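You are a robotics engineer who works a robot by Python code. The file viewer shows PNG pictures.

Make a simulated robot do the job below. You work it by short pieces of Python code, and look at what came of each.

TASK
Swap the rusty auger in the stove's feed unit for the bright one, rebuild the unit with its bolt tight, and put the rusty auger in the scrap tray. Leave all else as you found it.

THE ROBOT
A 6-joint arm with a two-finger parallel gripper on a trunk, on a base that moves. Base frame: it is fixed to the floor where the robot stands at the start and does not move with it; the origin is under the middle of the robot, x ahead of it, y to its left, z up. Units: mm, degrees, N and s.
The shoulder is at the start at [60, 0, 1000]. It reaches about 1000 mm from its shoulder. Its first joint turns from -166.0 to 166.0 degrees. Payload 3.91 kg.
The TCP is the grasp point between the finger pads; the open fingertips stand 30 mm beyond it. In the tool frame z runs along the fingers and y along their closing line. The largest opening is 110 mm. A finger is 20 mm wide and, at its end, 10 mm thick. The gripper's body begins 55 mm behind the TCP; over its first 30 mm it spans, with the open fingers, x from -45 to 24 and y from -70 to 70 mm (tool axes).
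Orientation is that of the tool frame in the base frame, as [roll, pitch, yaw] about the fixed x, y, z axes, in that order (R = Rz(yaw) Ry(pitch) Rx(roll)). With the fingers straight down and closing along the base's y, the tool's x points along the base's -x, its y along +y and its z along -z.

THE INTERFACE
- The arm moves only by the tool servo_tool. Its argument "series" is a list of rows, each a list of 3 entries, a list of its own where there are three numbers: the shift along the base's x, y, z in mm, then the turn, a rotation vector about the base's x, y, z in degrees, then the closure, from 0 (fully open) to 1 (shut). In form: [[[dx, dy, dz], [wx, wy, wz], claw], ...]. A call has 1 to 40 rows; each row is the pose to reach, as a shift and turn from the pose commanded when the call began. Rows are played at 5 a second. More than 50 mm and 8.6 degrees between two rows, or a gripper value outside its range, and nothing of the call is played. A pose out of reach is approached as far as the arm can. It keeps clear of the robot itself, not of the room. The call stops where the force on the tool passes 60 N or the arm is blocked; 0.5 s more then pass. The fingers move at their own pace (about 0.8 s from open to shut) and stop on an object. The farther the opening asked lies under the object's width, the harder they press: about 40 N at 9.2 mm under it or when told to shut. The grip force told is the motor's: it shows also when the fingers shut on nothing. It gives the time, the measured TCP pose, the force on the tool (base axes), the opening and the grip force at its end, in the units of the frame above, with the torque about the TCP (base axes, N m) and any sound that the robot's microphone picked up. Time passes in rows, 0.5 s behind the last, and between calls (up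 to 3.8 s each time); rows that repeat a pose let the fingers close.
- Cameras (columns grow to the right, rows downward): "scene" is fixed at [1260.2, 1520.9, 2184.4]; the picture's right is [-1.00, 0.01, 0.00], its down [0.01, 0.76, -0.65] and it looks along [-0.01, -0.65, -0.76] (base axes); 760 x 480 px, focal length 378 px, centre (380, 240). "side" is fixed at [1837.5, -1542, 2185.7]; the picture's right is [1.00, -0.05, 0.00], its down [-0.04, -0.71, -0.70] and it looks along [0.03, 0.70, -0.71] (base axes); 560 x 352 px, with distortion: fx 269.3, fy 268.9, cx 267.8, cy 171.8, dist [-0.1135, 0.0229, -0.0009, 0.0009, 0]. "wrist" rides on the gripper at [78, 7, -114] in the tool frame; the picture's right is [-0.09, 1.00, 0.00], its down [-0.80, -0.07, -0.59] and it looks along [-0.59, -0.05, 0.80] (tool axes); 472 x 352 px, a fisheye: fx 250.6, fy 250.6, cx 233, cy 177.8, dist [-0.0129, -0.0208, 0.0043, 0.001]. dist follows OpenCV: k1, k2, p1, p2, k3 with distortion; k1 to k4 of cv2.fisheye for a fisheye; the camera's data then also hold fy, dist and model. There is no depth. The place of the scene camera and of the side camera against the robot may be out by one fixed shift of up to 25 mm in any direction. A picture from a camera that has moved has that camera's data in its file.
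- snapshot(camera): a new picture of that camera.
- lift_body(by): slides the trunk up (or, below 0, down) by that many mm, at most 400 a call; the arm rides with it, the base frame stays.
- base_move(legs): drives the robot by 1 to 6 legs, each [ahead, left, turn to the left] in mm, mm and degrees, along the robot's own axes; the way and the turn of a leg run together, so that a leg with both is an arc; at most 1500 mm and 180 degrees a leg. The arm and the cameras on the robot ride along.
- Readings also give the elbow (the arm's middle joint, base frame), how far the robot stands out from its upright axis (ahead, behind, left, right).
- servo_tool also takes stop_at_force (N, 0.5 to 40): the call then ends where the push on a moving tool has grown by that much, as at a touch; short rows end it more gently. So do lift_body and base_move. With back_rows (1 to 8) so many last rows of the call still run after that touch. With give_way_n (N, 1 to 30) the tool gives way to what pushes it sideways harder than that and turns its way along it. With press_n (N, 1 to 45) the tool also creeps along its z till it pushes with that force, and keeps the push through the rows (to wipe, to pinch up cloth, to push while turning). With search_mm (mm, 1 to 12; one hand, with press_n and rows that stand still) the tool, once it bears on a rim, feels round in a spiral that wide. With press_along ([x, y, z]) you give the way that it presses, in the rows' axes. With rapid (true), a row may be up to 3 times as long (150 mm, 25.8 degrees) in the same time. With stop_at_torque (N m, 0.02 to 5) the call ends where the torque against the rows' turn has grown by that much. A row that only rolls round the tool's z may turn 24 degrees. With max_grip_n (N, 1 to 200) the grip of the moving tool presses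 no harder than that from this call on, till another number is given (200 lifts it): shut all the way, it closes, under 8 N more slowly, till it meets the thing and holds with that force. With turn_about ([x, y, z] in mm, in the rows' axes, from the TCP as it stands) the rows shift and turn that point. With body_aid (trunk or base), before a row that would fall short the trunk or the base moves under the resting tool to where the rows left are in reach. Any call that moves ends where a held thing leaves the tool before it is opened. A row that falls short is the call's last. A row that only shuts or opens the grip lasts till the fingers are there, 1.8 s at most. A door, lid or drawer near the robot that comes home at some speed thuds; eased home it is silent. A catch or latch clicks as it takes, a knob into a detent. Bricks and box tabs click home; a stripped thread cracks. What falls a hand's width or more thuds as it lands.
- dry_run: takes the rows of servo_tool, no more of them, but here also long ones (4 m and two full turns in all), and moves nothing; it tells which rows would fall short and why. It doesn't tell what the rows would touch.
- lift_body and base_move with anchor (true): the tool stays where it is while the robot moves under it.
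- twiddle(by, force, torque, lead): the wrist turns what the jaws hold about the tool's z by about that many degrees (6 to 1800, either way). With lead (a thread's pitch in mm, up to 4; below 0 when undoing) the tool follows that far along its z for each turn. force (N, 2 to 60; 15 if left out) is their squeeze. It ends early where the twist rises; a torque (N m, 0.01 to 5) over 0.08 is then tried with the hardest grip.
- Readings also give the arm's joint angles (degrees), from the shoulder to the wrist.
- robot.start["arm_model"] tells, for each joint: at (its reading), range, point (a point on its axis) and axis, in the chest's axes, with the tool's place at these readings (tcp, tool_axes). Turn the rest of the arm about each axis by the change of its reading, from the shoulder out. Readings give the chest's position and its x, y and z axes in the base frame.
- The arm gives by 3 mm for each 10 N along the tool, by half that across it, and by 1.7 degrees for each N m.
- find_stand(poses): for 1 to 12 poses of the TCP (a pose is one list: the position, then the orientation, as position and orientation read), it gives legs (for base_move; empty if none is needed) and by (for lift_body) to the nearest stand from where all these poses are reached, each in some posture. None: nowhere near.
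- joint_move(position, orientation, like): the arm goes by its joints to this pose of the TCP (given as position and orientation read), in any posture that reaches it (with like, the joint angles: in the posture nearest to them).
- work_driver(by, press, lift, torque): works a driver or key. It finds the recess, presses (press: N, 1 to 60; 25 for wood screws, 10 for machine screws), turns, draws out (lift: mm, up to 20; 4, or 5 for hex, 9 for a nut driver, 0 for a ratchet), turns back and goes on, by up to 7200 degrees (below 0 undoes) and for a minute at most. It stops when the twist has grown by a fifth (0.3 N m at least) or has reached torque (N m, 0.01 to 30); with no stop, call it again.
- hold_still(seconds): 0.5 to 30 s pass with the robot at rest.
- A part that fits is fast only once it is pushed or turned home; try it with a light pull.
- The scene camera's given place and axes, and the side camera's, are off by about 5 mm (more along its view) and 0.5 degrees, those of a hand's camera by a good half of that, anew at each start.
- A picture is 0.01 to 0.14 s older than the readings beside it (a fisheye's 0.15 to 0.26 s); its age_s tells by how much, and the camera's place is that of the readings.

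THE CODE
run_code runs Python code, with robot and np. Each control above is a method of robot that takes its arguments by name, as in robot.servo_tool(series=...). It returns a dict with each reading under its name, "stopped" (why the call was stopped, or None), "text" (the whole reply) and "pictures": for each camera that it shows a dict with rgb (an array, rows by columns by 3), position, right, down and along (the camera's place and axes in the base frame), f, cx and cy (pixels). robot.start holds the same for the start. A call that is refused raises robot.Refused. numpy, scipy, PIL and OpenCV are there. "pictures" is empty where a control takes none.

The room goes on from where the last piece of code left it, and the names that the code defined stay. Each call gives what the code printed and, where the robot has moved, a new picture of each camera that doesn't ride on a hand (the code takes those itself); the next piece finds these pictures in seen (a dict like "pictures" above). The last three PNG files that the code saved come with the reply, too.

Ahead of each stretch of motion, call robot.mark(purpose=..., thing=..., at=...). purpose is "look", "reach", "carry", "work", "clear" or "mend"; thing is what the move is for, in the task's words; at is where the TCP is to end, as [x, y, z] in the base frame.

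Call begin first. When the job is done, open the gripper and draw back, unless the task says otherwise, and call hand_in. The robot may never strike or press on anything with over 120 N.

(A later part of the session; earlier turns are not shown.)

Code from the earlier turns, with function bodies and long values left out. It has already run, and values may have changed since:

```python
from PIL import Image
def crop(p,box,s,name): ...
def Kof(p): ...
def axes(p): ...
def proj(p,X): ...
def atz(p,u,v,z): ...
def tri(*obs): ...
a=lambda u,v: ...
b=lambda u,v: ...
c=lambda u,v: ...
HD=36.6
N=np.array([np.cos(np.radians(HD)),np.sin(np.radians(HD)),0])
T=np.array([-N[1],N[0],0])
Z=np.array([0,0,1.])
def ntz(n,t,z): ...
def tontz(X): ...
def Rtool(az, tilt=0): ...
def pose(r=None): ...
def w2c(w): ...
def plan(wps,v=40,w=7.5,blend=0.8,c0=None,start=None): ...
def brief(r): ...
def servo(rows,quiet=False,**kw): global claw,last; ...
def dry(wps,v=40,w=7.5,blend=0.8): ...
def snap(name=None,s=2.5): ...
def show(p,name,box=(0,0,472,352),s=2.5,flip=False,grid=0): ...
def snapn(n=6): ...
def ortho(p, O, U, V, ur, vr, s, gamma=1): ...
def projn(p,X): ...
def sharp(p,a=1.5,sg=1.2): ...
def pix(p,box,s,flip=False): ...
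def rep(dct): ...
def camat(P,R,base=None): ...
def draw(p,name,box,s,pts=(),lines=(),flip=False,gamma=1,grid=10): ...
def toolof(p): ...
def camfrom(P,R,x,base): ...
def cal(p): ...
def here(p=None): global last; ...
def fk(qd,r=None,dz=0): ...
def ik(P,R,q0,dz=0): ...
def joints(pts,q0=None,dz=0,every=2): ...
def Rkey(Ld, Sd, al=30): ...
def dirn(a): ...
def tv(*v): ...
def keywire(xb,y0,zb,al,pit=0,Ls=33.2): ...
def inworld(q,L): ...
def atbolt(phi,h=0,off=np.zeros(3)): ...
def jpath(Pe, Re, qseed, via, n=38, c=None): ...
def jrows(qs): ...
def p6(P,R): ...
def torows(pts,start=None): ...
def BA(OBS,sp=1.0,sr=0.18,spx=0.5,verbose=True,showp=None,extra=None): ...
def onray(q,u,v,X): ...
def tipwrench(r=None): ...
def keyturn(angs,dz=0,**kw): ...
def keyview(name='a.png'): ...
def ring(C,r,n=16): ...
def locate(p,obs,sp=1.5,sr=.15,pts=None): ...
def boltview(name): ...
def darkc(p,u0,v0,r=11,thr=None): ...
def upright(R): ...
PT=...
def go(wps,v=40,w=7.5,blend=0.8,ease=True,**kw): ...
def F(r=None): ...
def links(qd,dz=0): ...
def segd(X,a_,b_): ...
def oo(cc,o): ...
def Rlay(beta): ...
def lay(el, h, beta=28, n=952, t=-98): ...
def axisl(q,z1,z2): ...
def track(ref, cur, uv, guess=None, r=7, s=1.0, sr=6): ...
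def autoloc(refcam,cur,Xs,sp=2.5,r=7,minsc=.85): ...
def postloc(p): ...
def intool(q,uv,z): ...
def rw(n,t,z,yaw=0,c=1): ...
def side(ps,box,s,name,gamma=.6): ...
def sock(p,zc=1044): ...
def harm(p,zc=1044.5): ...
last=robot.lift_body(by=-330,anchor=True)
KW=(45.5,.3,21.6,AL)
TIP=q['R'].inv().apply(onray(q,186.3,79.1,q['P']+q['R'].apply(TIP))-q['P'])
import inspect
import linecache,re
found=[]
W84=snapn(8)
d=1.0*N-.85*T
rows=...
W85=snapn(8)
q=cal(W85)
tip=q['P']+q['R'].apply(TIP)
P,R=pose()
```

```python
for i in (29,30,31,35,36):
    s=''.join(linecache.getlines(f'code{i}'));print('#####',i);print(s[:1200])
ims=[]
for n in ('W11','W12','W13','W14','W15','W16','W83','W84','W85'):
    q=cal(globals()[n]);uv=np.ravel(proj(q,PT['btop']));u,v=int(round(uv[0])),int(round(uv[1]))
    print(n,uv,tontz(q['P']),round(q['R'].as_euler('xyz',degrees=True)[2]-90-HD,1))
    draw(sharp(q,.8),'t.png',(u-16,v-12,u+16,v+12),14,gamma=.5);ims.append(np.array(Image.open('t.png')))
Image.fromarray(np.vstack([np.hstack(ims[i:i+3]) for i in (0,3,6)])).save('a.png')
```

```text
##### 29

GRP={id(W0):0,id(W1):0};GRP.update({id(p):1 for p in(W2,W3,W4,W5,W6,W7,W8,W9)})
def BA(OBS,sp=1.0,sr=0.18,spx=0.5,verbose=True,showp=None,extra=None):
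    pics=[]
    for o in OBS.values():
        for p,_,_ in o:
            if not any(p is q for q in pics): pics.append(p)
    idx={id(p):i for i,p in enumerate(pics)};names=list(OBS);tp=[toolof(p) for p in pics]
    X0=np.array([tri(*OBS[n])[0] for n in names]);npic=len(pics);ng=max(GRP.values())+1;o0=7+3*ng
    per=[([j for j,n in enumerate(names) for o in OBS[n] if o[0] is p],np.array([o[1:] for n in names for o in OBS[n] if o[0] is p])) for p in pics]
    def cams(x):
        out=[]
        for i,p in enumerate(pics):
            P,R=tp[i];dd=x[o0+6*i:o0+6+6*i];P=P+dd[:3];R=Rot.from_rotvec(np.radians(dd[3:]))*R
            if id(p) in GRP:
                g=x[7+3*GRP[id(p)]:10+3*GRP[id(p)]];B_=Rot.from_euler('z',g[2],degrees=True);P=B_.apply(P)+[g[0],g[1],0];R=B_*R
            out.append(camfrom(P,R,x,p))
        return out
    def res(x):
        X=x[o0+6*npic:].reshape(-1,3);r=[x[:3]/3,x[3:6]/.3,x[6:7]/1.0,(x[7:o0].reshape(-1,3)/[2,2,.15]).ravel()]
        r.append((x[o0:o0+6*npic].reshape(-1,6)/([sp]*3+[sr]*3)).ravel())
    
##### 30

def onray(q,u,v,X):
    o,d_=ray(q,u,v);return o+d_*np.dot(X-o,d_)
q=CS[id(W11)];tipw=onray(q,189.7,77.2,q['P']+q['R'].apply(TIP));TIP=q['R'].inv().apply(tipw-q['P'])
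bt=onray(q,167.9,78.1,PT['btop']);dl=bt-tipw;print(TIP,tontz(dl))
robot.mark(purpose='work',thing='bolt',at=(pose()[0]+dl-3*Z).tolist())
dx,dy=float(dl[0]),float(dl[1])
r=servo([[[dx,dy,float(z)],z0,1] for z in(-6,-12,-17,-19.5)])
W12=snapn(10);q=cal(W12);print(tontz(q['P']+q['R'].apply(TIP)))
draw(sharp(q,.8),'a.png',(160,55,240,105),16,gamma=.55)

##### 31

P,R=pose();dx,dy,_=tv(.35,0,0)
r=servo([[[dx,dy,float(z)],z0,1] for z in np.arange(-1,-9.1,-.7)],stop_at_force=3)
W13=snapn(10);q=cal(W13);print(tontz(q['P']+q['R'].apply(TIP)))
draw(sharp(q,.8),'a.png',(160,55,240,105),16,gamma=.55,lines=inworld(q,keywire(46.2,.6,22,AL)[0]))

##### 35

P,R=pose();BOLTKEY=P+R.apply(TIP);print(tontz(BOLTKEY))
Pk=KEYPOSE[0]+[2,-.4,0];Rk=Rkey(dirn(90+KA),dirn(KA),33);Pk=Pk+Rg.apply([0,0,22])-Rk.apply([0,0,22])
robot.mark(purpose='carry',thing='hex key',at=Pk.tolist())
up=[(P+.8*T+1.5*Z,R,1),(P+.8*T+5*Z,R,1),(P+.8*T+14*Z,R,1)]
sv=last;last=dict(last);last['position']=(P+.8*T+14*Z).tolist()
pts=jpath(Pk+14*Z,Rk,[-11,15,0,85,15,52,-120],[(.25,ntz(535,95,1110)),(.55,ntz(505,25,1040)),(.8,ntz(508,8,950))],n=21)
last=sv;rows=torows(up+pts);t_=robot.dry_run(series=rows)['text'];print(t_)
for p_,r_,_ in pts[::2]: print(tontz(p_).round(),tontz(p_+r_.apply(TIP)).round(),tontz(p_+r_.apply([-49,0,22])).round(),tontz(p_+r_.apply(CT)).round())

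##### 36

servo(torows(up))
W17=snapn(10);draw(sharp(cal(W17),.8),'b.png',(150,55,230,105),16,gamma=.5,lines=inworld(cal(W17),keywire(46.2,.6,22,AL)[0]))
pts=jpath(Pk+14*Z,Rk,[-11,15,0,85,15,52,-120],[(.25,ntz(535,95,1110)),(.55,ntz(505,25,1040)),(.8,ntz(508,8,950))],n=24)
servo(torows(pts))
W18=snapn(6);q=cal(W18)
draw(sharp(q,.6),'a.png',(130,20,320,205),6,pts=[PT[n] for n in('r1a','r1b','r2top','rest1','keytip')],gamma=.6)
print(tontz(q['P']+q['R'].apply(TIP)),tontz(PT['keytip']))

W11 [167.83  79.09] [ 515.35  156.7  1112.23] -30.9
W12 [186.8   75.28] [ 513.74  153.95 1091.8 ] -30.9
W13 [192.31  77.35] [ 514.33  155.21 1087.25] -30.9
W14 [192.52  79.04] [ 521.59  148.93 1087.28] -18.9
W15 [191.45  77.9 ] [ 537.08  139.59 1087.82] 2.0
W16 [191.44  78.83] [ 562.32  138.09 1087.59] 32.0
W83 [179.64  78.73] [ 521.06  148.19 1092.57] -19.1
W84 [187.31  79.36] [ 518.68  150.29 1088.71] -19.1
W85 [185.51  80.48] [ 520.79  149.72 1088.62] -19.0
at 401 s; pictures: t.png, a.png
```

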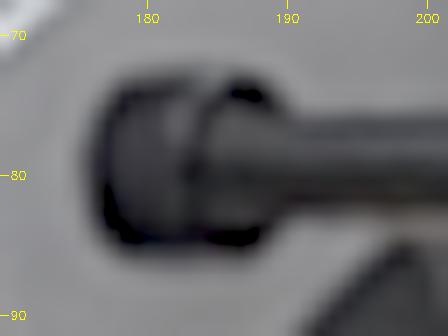

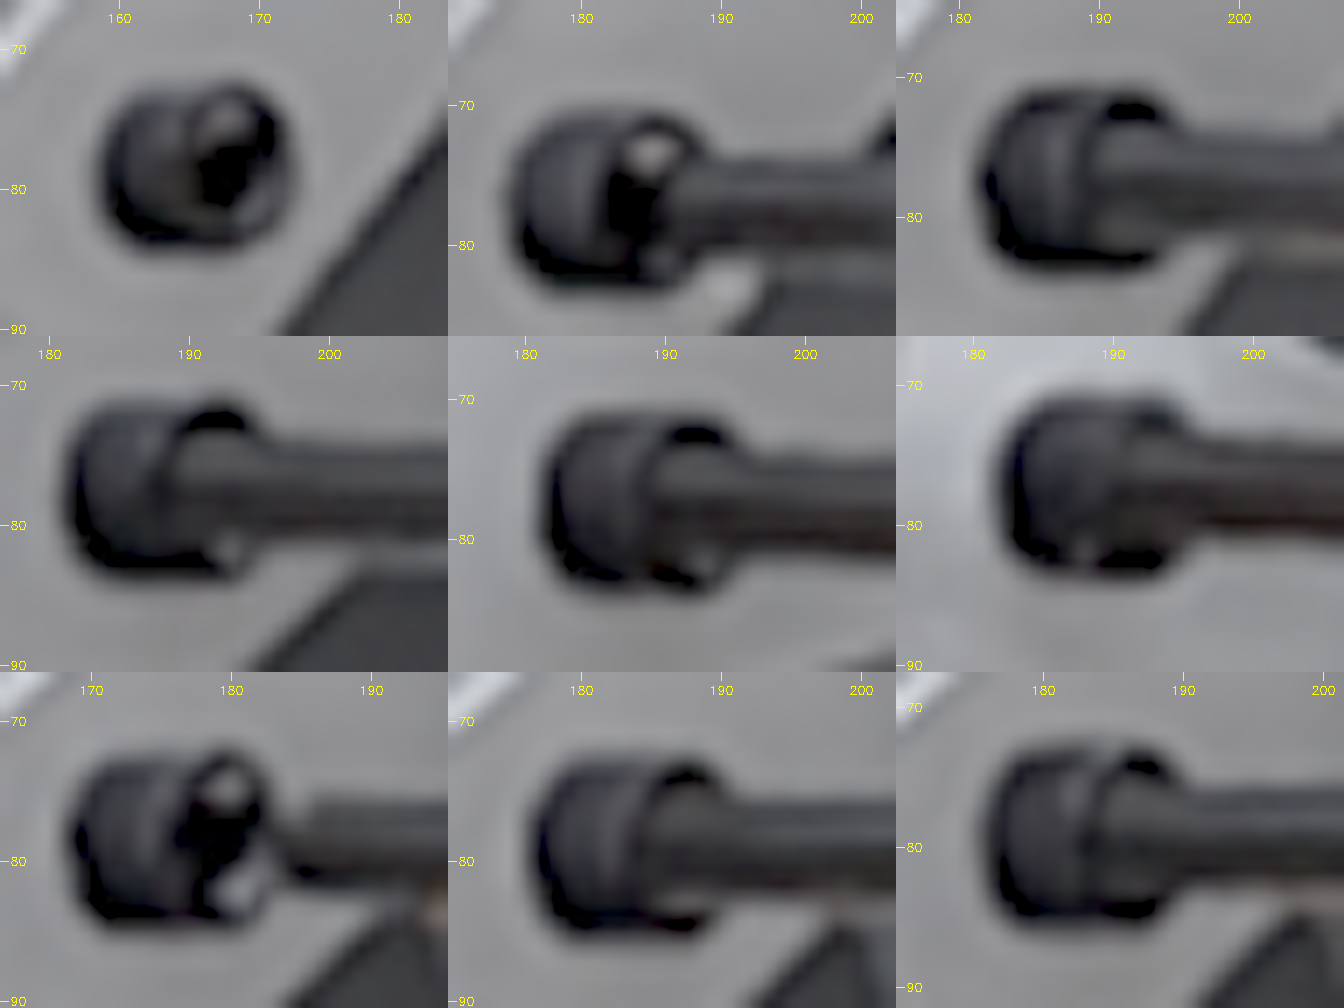

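```python
keyturn([0,1.5,3,4.5,6,7.5,9,9,9],dz=-1.3)
def kv(name='a.png'):
    p=snapn(8);q=cal(p);P,R=pose();print(tontz(q['P']+q['R'].apply(TIP)),tontz(P+R.apply(TIP)))
    draw(sharp(q,.6),name,(150,40,270,150),9,gamma=.6);return p
W86=kv()
```

```text
{'stopped': None, 'time_s': 403.1, 'position': [334.9, 430.1, 1088.2], 'orientation': [119.6, -0.2, 116.5], 'ft_force': [-0.6, 0.4, 2.7], 'mean force': [-0.31, 1.1, 2.67], 'moment': [0.18, 0.03, 0.0], 'grip_width': 4.2, 'gripper_force': 40.1, 'joint angles': [-34.1, -1.2, 0.0, 78.9, -9.5, 42.5, 101.0]}
  | mean force: [-0.31, 1.1, 2.67] | joints allow a turn about the tool's z of: [70.0, -270.0]
  F ntz [-0.24  0.68  2.7 ] M about tip [ 0.02 -0.02 -0.03] phi -10.1
[ 552.96  186.89 1044.19] [ 552.47  187.42 1044.95]
at 403 s; pictures: scene, side, a.png
```

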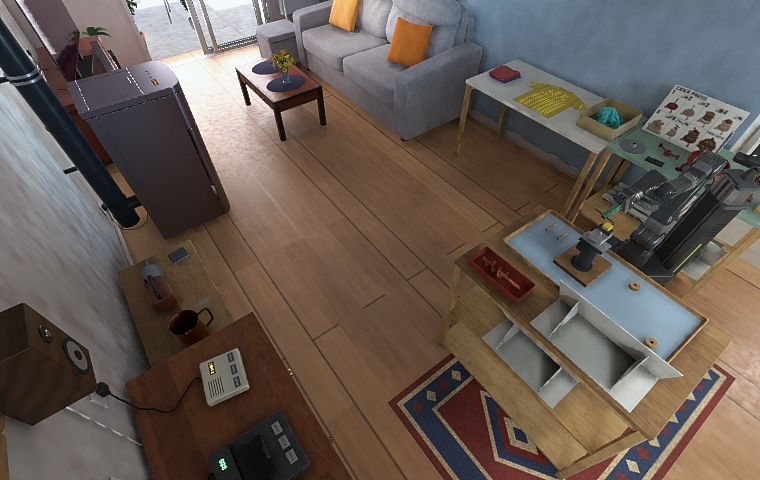

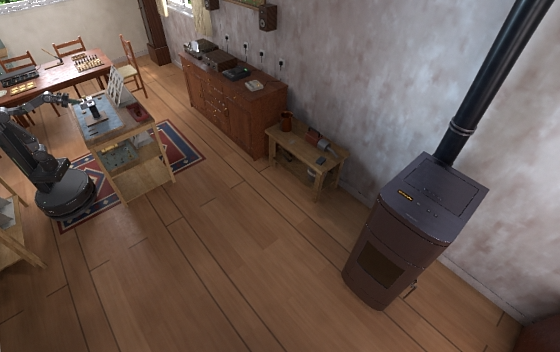

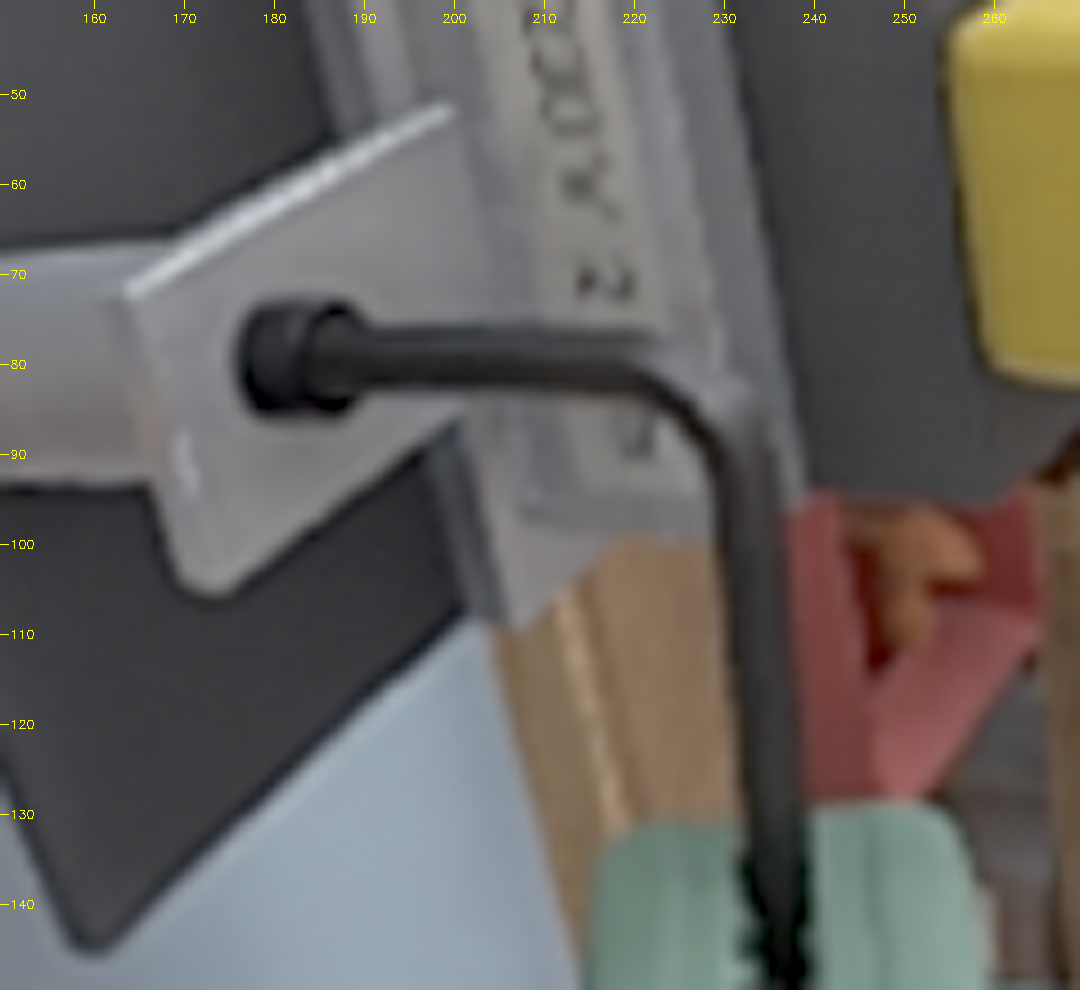

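```python
keyturn(list(-np.arange(1.5,30.1,1.5))+[-30,-30],dz=-.4,stop_at_torque=0.15)
W87=kv()
```

```text
{'stopped': 'stopped in row 20: the torque grew by the amount asked; the commanded pose is now the measured one', 'time_s': 408.0, 'position': [311.9, 434.6, 1087.1], 'orientation': [119.8, 0.5, 88.0], 'ft_force': [-0.8, -2.0, -0.3], 'moment': [-0.1, 0.02, 0.05], 'grip_width': 4.2, 'gripper_force': 40.0, 'joint angles': [-47.9, 1.2, 0.0, 83.0, -50.3, 60.0, 151.5]}
  | joints allow a turn about the tool's z of: [20.0, -320.0] | stopped in row 20: the torque grew by the amount asked; the commanded pose is now the measured one
  F ntz [-1.83 -1.13 -0.3 ] M about tip [-0.01 -0.02  0.06] phi -38.6
[ 553.49  187.54 1043.06] [ 552.89  186.4  1043.23]
at 408 s; pictures: scene, side, a.png
```

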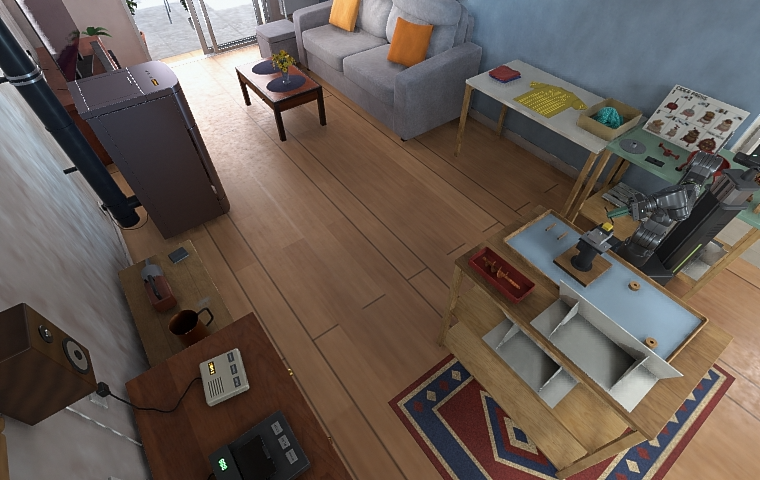

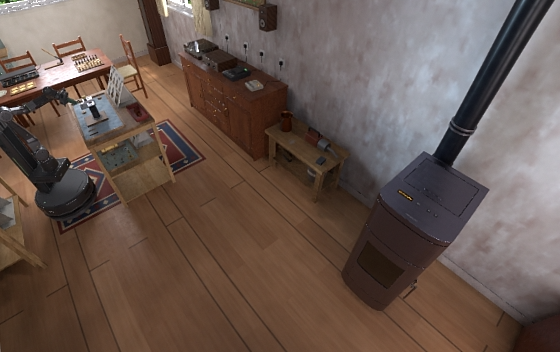

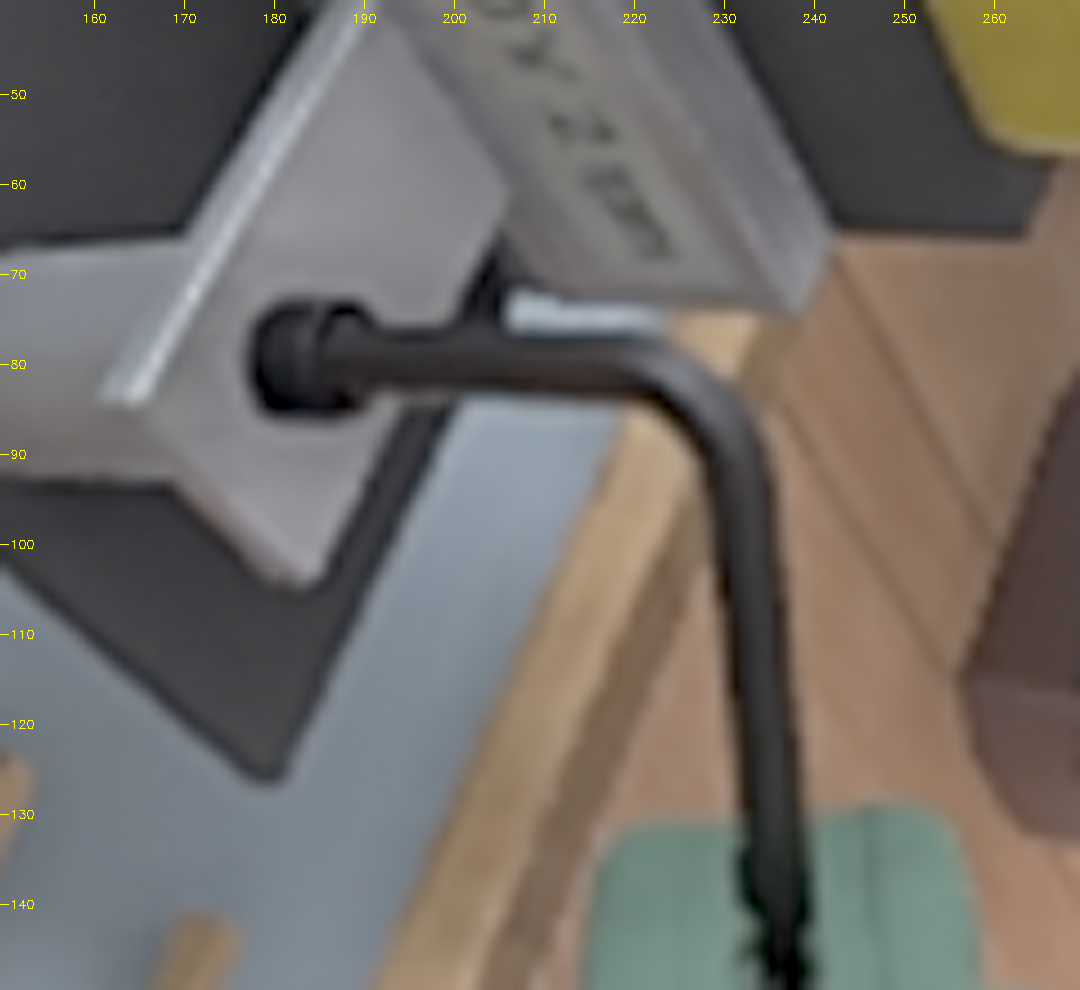

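```python
P,R=pose()
rows=[[[0,0,-1.2],[0,0,0],1],[[0,0,-2.5],[0,0,0],1]]+[[[0,0,-2.6],[0,0,float(-a)],1] for a in np.arange(1,22.1,1)]
servo(rows,turn_about=R.apply(TIP).round(2).tolist(),stop_at_torque=0.8);tipwrench();print(last['text'])
W88=kv()
```

```text
{'stopped': None, 'time_s': 413.2, 'position': [296.1, 445.0, 1086.7], 'orientation': [119.3, 0.4, 65.9], 'ft_force': [2.7, -5.0, 5.5], 'moment': [-0.1, -0.16, 0.12], 'grip_width': 4.2, 'gripper_force': 39.8, 'joint angles': [-54.5, 8.4, 0.0, 77.7, -59.8, 82.3, 170.7]}
  | joints allow a turn about the tool's z of: [0.0, -340.0]
  F ntz [-0.81 -5.62  5.5 ] M about tip [0.04 0.17 0.39] phi -60.7
time_s: 413.2
position: [296.1, 445.0, 1086.7]
orientation: [119.3, 0.4, 65.9]
ft_force: [2.7, -5.0, 5.5]
moment: [-0.1, -0.16, 0.12]
grip_width: 4.2
gripper_force: 39.8
joint angles: [-54.5, 8.4, 0.0, 77.7, -59.8, 82.3, 170.7]
elbow: [-100.4, 244.1, 1150.3]
joints allow a turn about the tool's z of: [0.0, -340.0]
trunk travel left (down, up): [-132.0, 408.0]
robot x, y, heading: [-166.4, 234.7, -0.1]
stands out: [499.0, 280.0, 359.0, 280.0]
chest position: [-169.4, 233.3, 721.5]
chest axes: [[1.0, 0.0007, -0.0001], [-0.0007, 1.0, 0.0], [0.0001, 0.0, 1.0]]
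[ 551.42  183.28 1043.25] [ 552.3   185.83 1043.08]
at 413 s; pictures: scene, side, a.png
```

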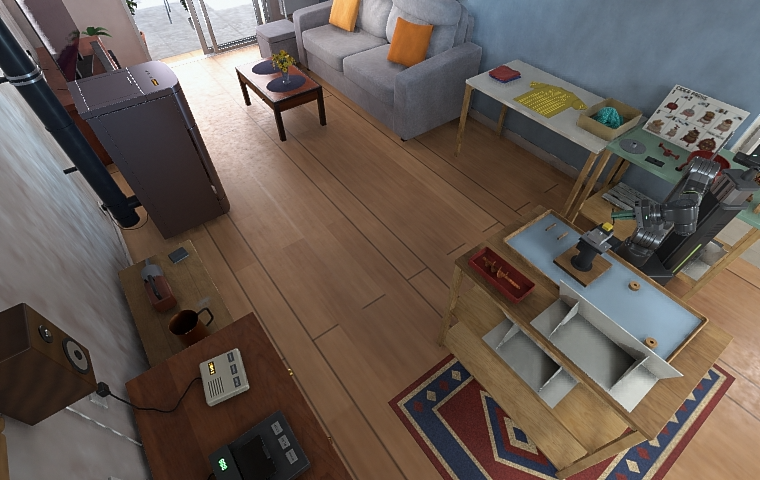

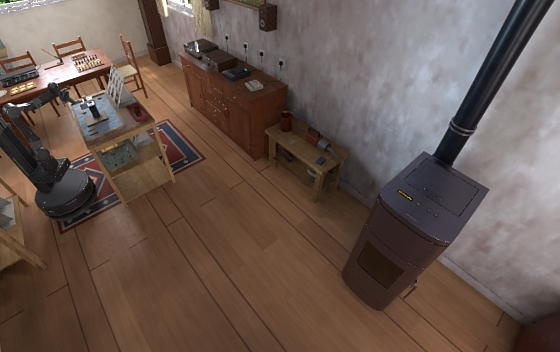

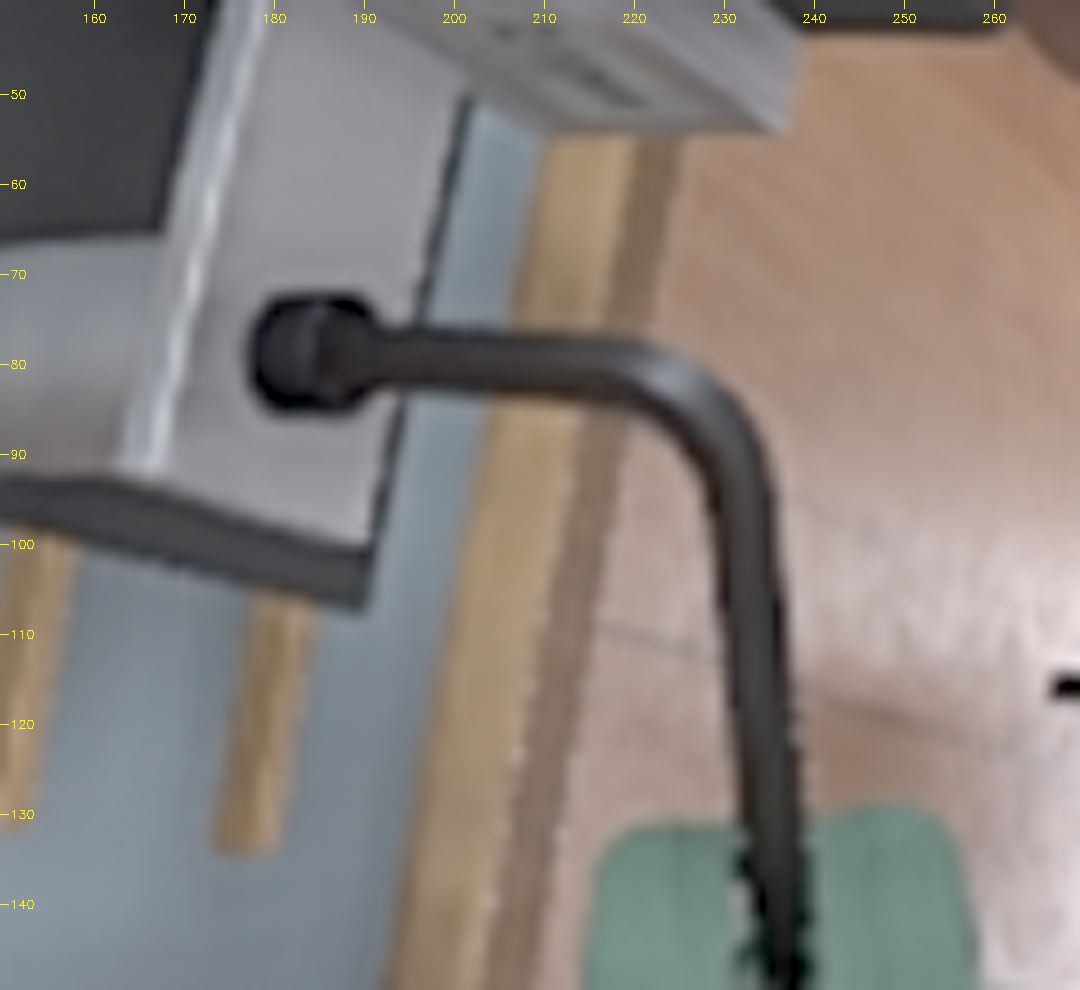

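```python
P,R=pose()
zs=[(1.5,2),(3.5,3),(6.5,4),(7,10)]+[(7,a) for a in (18,26,34,42,50,58,64)]+[(6.5,67),(6,67)]
rows=[[[0,0,float(z)],[0,0,float(a)],1] for z,a in zs]
servo(rows,turn_about=R.apply(TIP).round(2).tolist());tipwrench()
W89=kv('b.png')
servo([[[0,0,float(-z)],[0,0,0],1] for z in np.arange(.7,7.1,.7)],stop_at_force=3.5);tipwrench()
W90=kv()
```

```text
{'stopped': None, 'time_s': 415.9, 'position': [348.1, 433.0, 1091.1], 'orientation': [119.3, 0.3, 132.5], 'ft_force': [-0.4, -0.1, -0.2], 'moment': [0.02, -0.01, 0.0], 'grip_width': 4.1, 'gripper_force': 40.1, 'joint angles': [-23.9, 1.8, 0.0, 70.8, 21.1, 50.0, 66.5]}
  | joints allow a turn about the tool's z of: [100.0, -240.0]
  F ntz [-0.38  0.16 -0.2 ] M about tip [ 0.01 -0.04 -0.02] phi 5.9
[ 553.45  186.03 1045.54] [ 552.48  187.4  1047.56]
{'stopped': "stopped in row 7: the force on the tool changed by as much as was asked; the commanded pose now lies on the row's line, as far along as the tool got", 'time_s': 417.9, 'position': [348.4, 432.5, 1087.5], 'orientation': [119.3, 0.2, 132.5], 'ft_force': [-0.4, -0.8, 1.1], 'moment': [0.01, 0.02, 0.01], 'grip_width': 4.1, 'gripper_force': 39.8, 'joint angles': [-23.8, 1.8, 0.0, 71.1, 21.2, 49.7, 66.3]}
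  | joints allow a turn about the tool's z of: [100.0, -240.0] | stopped in row 7: the force on the tool changed by as much as was asked; the commanded pose now lies on the row's line, as far along as the tool got
  F ntz [-0.8 -0.4  1.1] M about tip [-0.01 -0.01 -0.02] phi 5.9
[ 553.86  186.44 1043.2 ] [ 552.42  186.89 1044.04]
at 418 s; pictures: scene, side, b.png, a.png
```

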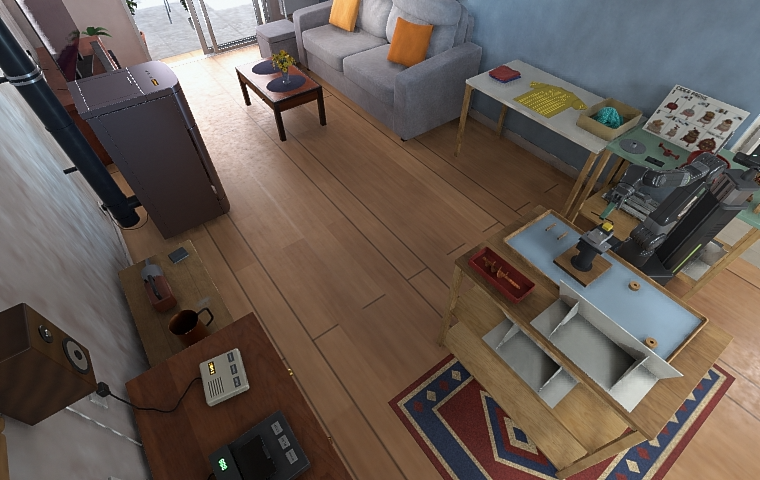

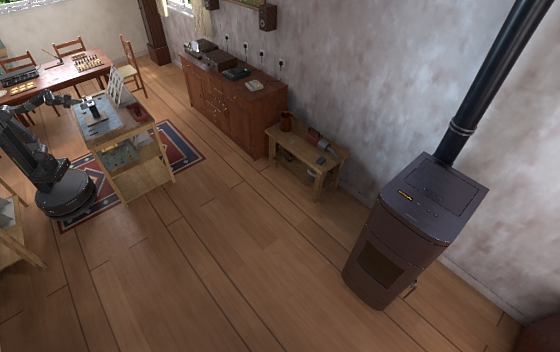

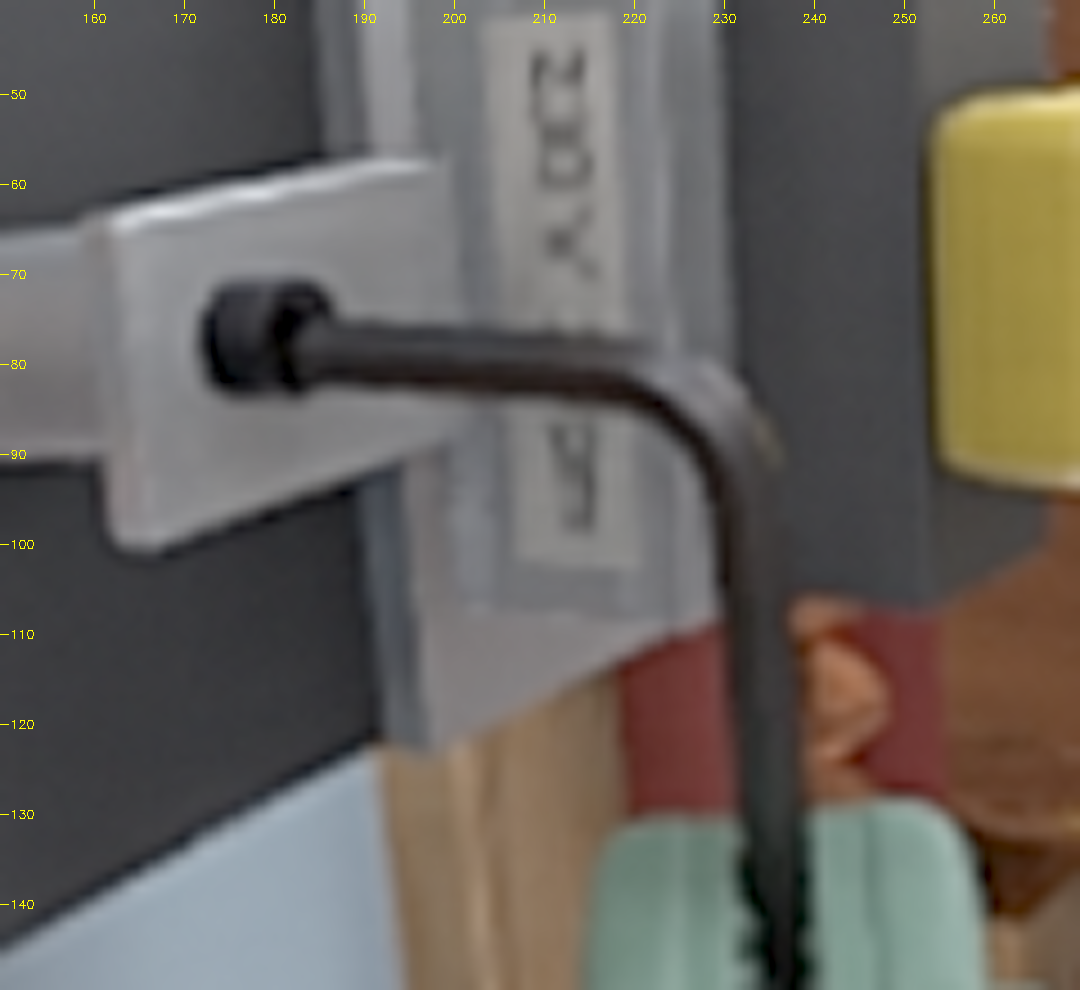

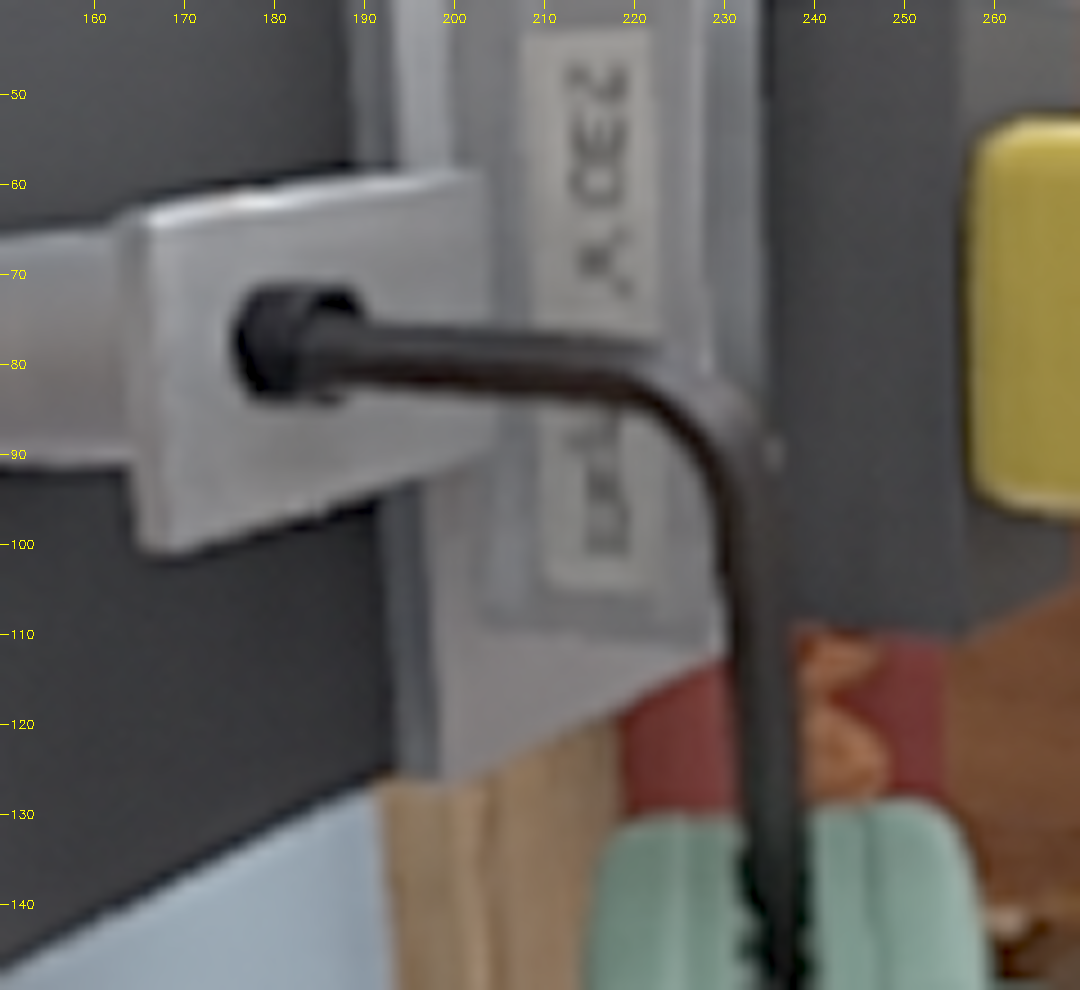

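```python
ims=[]
for n in ('W83','W85','W86','W87','W88','W89','W90','W14','W15'):
    q=cal(globals()[n])
    draw(sharp(q,.6),'t.png',(168,67,200,91),14,gamma=.5,grid=5);ims.append(np.array(Image.open('t.png')))
Image.fromarray(np.vstack([np.hstack(ims[i:i+3]) for i in (0,3,6)])).save('a.png')
ims=[]
for n in ('W83','W89'):
    q=cal(globals()[n])
    draw(sharp(q,.6),'t.png',(165,60,275,260),6,gamma=.6,lines=inworld(q,keywire(*KW)[0]));ims.append(np.array(Image.open('t.png')))
Image.fromarray(np.hstack(ims)).save('b.png')
```

```text
at 418 s; pictures: a.png, t.png, b.png
```

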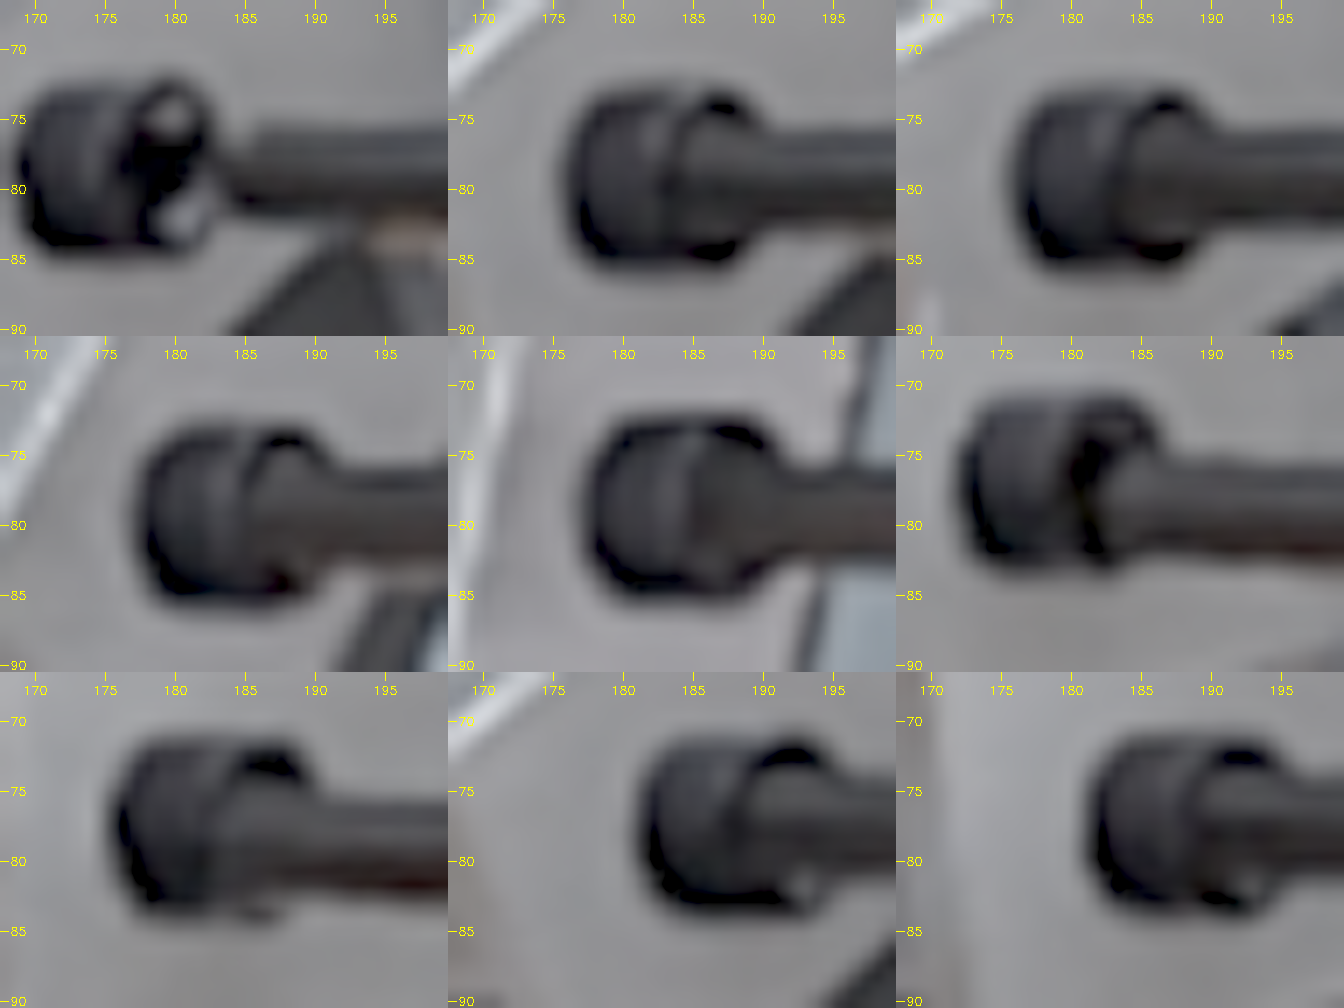

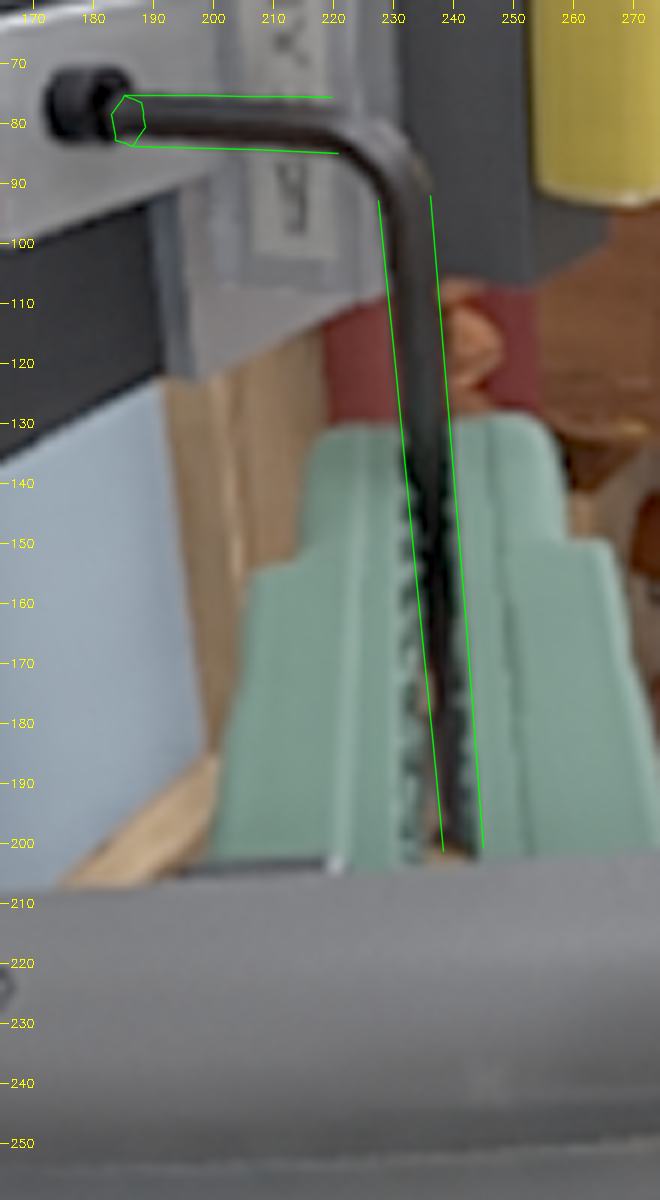

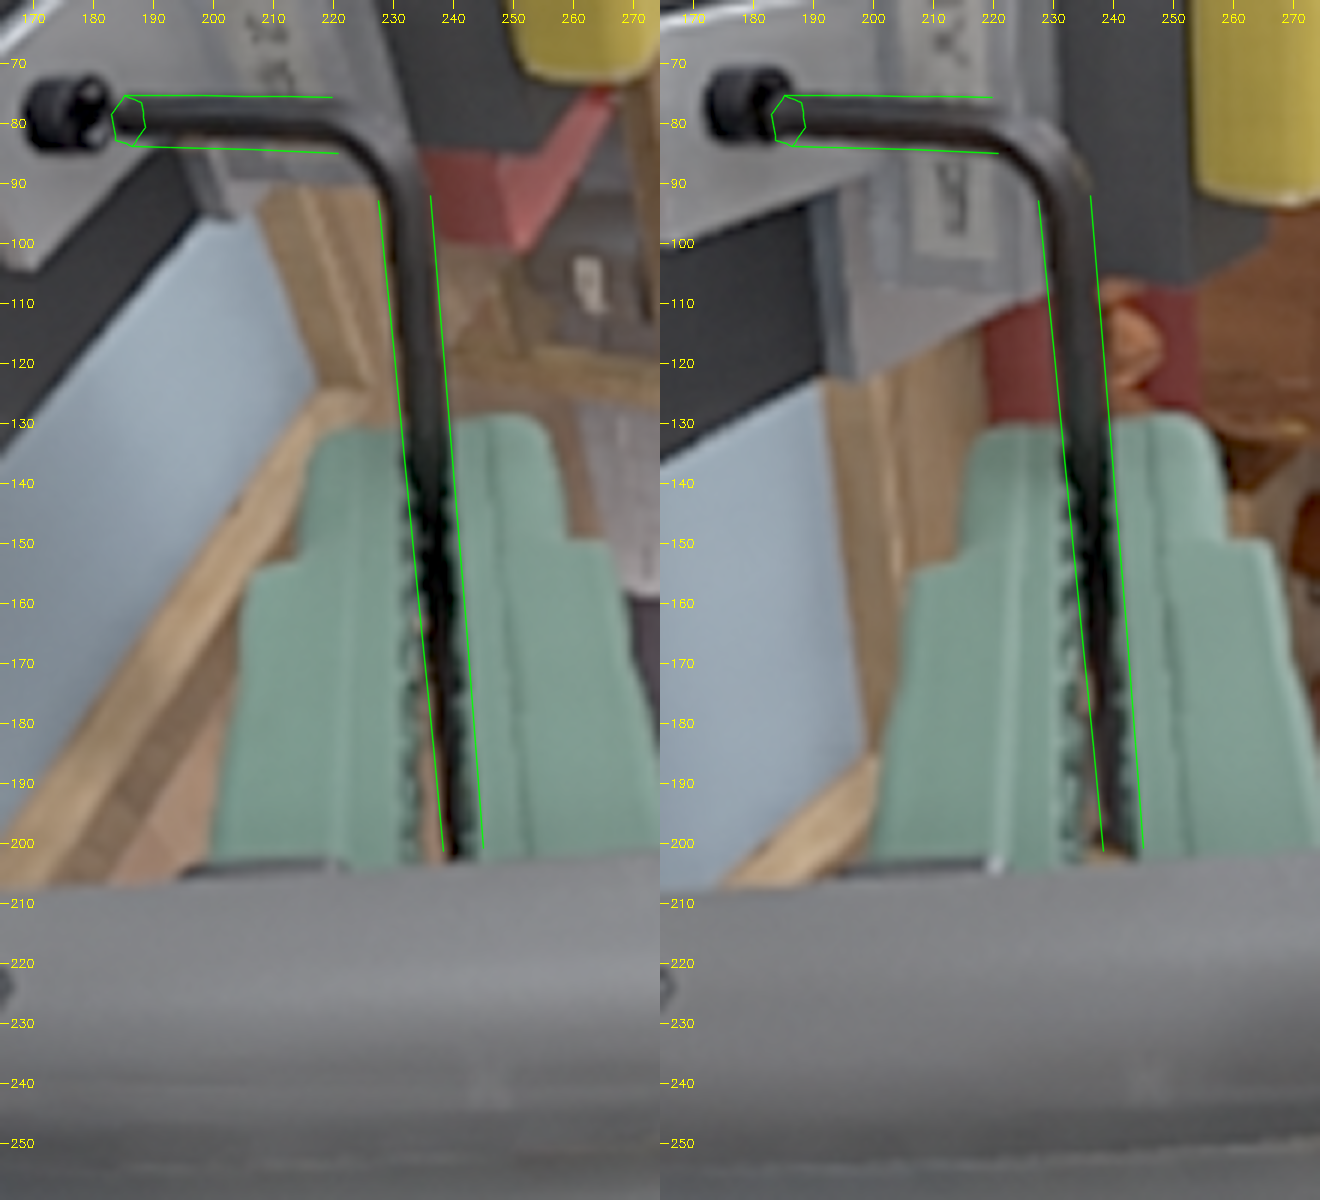

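```python
P,R=pose();d=R.apply([1.0,0,0])+.3*dirn(6);d[2]=0
def rw(z,a): return [(d+z*Z).round(2).tolist(),[0,0,float(a)],1]
rows=[rw(.5,0),rw(-.3,0),rw(-1.5,0),rw(-2.6,0)]+[rw(-2.6,-a) for a in np.arange(1,36)*1.25]
servo(rows,turn_about=R.apply(TIP).round(2).tolist(),stop_at_torque=0.85);tipwrench();print(last['text'])
W91=kv()
```

```text
{'stopped': None, 'time_s': 426.0, 'position': [309.7, 434.3, 1086.8], 'orientation': [119.3, 0.0, 88.8], 'ft_force': [1.2, -1.4, 3.6], 'moment': [0.15, -0.07, -0.04], 'grip_width': 4.1, 'gripper_force': 40.5, 'joint angles': [-47.6, 0.7, 0.0, 83.6, -50.2, 58.5, 151.3]}
  | joints allow a turn about the tool's z of: [20.0, -320.0]
  F ntz [ 0.13 -1.84  3.6 ] M about tip [0.07 0.02 0.04] phi -37.8
time_s: 426.0
position: [309.7, 434.3, 1086.8]
orientation: [119.3, 0.0, 88.8]
ft_force: [1.2, -1.4, 3.6]
moment: [0.15, -0.07, -0.04]
grip_width: 4.1
gripper_force: 40.5
joint angles: [-47.6, 0.7, 0.0, 83.6, -50.2, 58.5, 151.3]
elbow: [-138.3, 199.4, 1150.0]
joints allow a turn about the tool's z of: [20.0, -320.0]
trunk travel left (down, up): [-132.0, 408.0]
robot x, y, heading: [-166.4, 234.7, -0.1]
stands out: [513.0, 280.0, 306.0, 280.0]
chest position: [-169.5, 233.5, 721.4]
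chest axes: [[1.0, 0.0008, 0.0001], [-0.0008, 1.0, -0.0003], [-0.0001, 0.0003, 1.0]]
[ 551.72  188.02 1044.61] [ 551.15  188.14 1043.5 ]
at 426 s; pictures: scene, side, a.png
```

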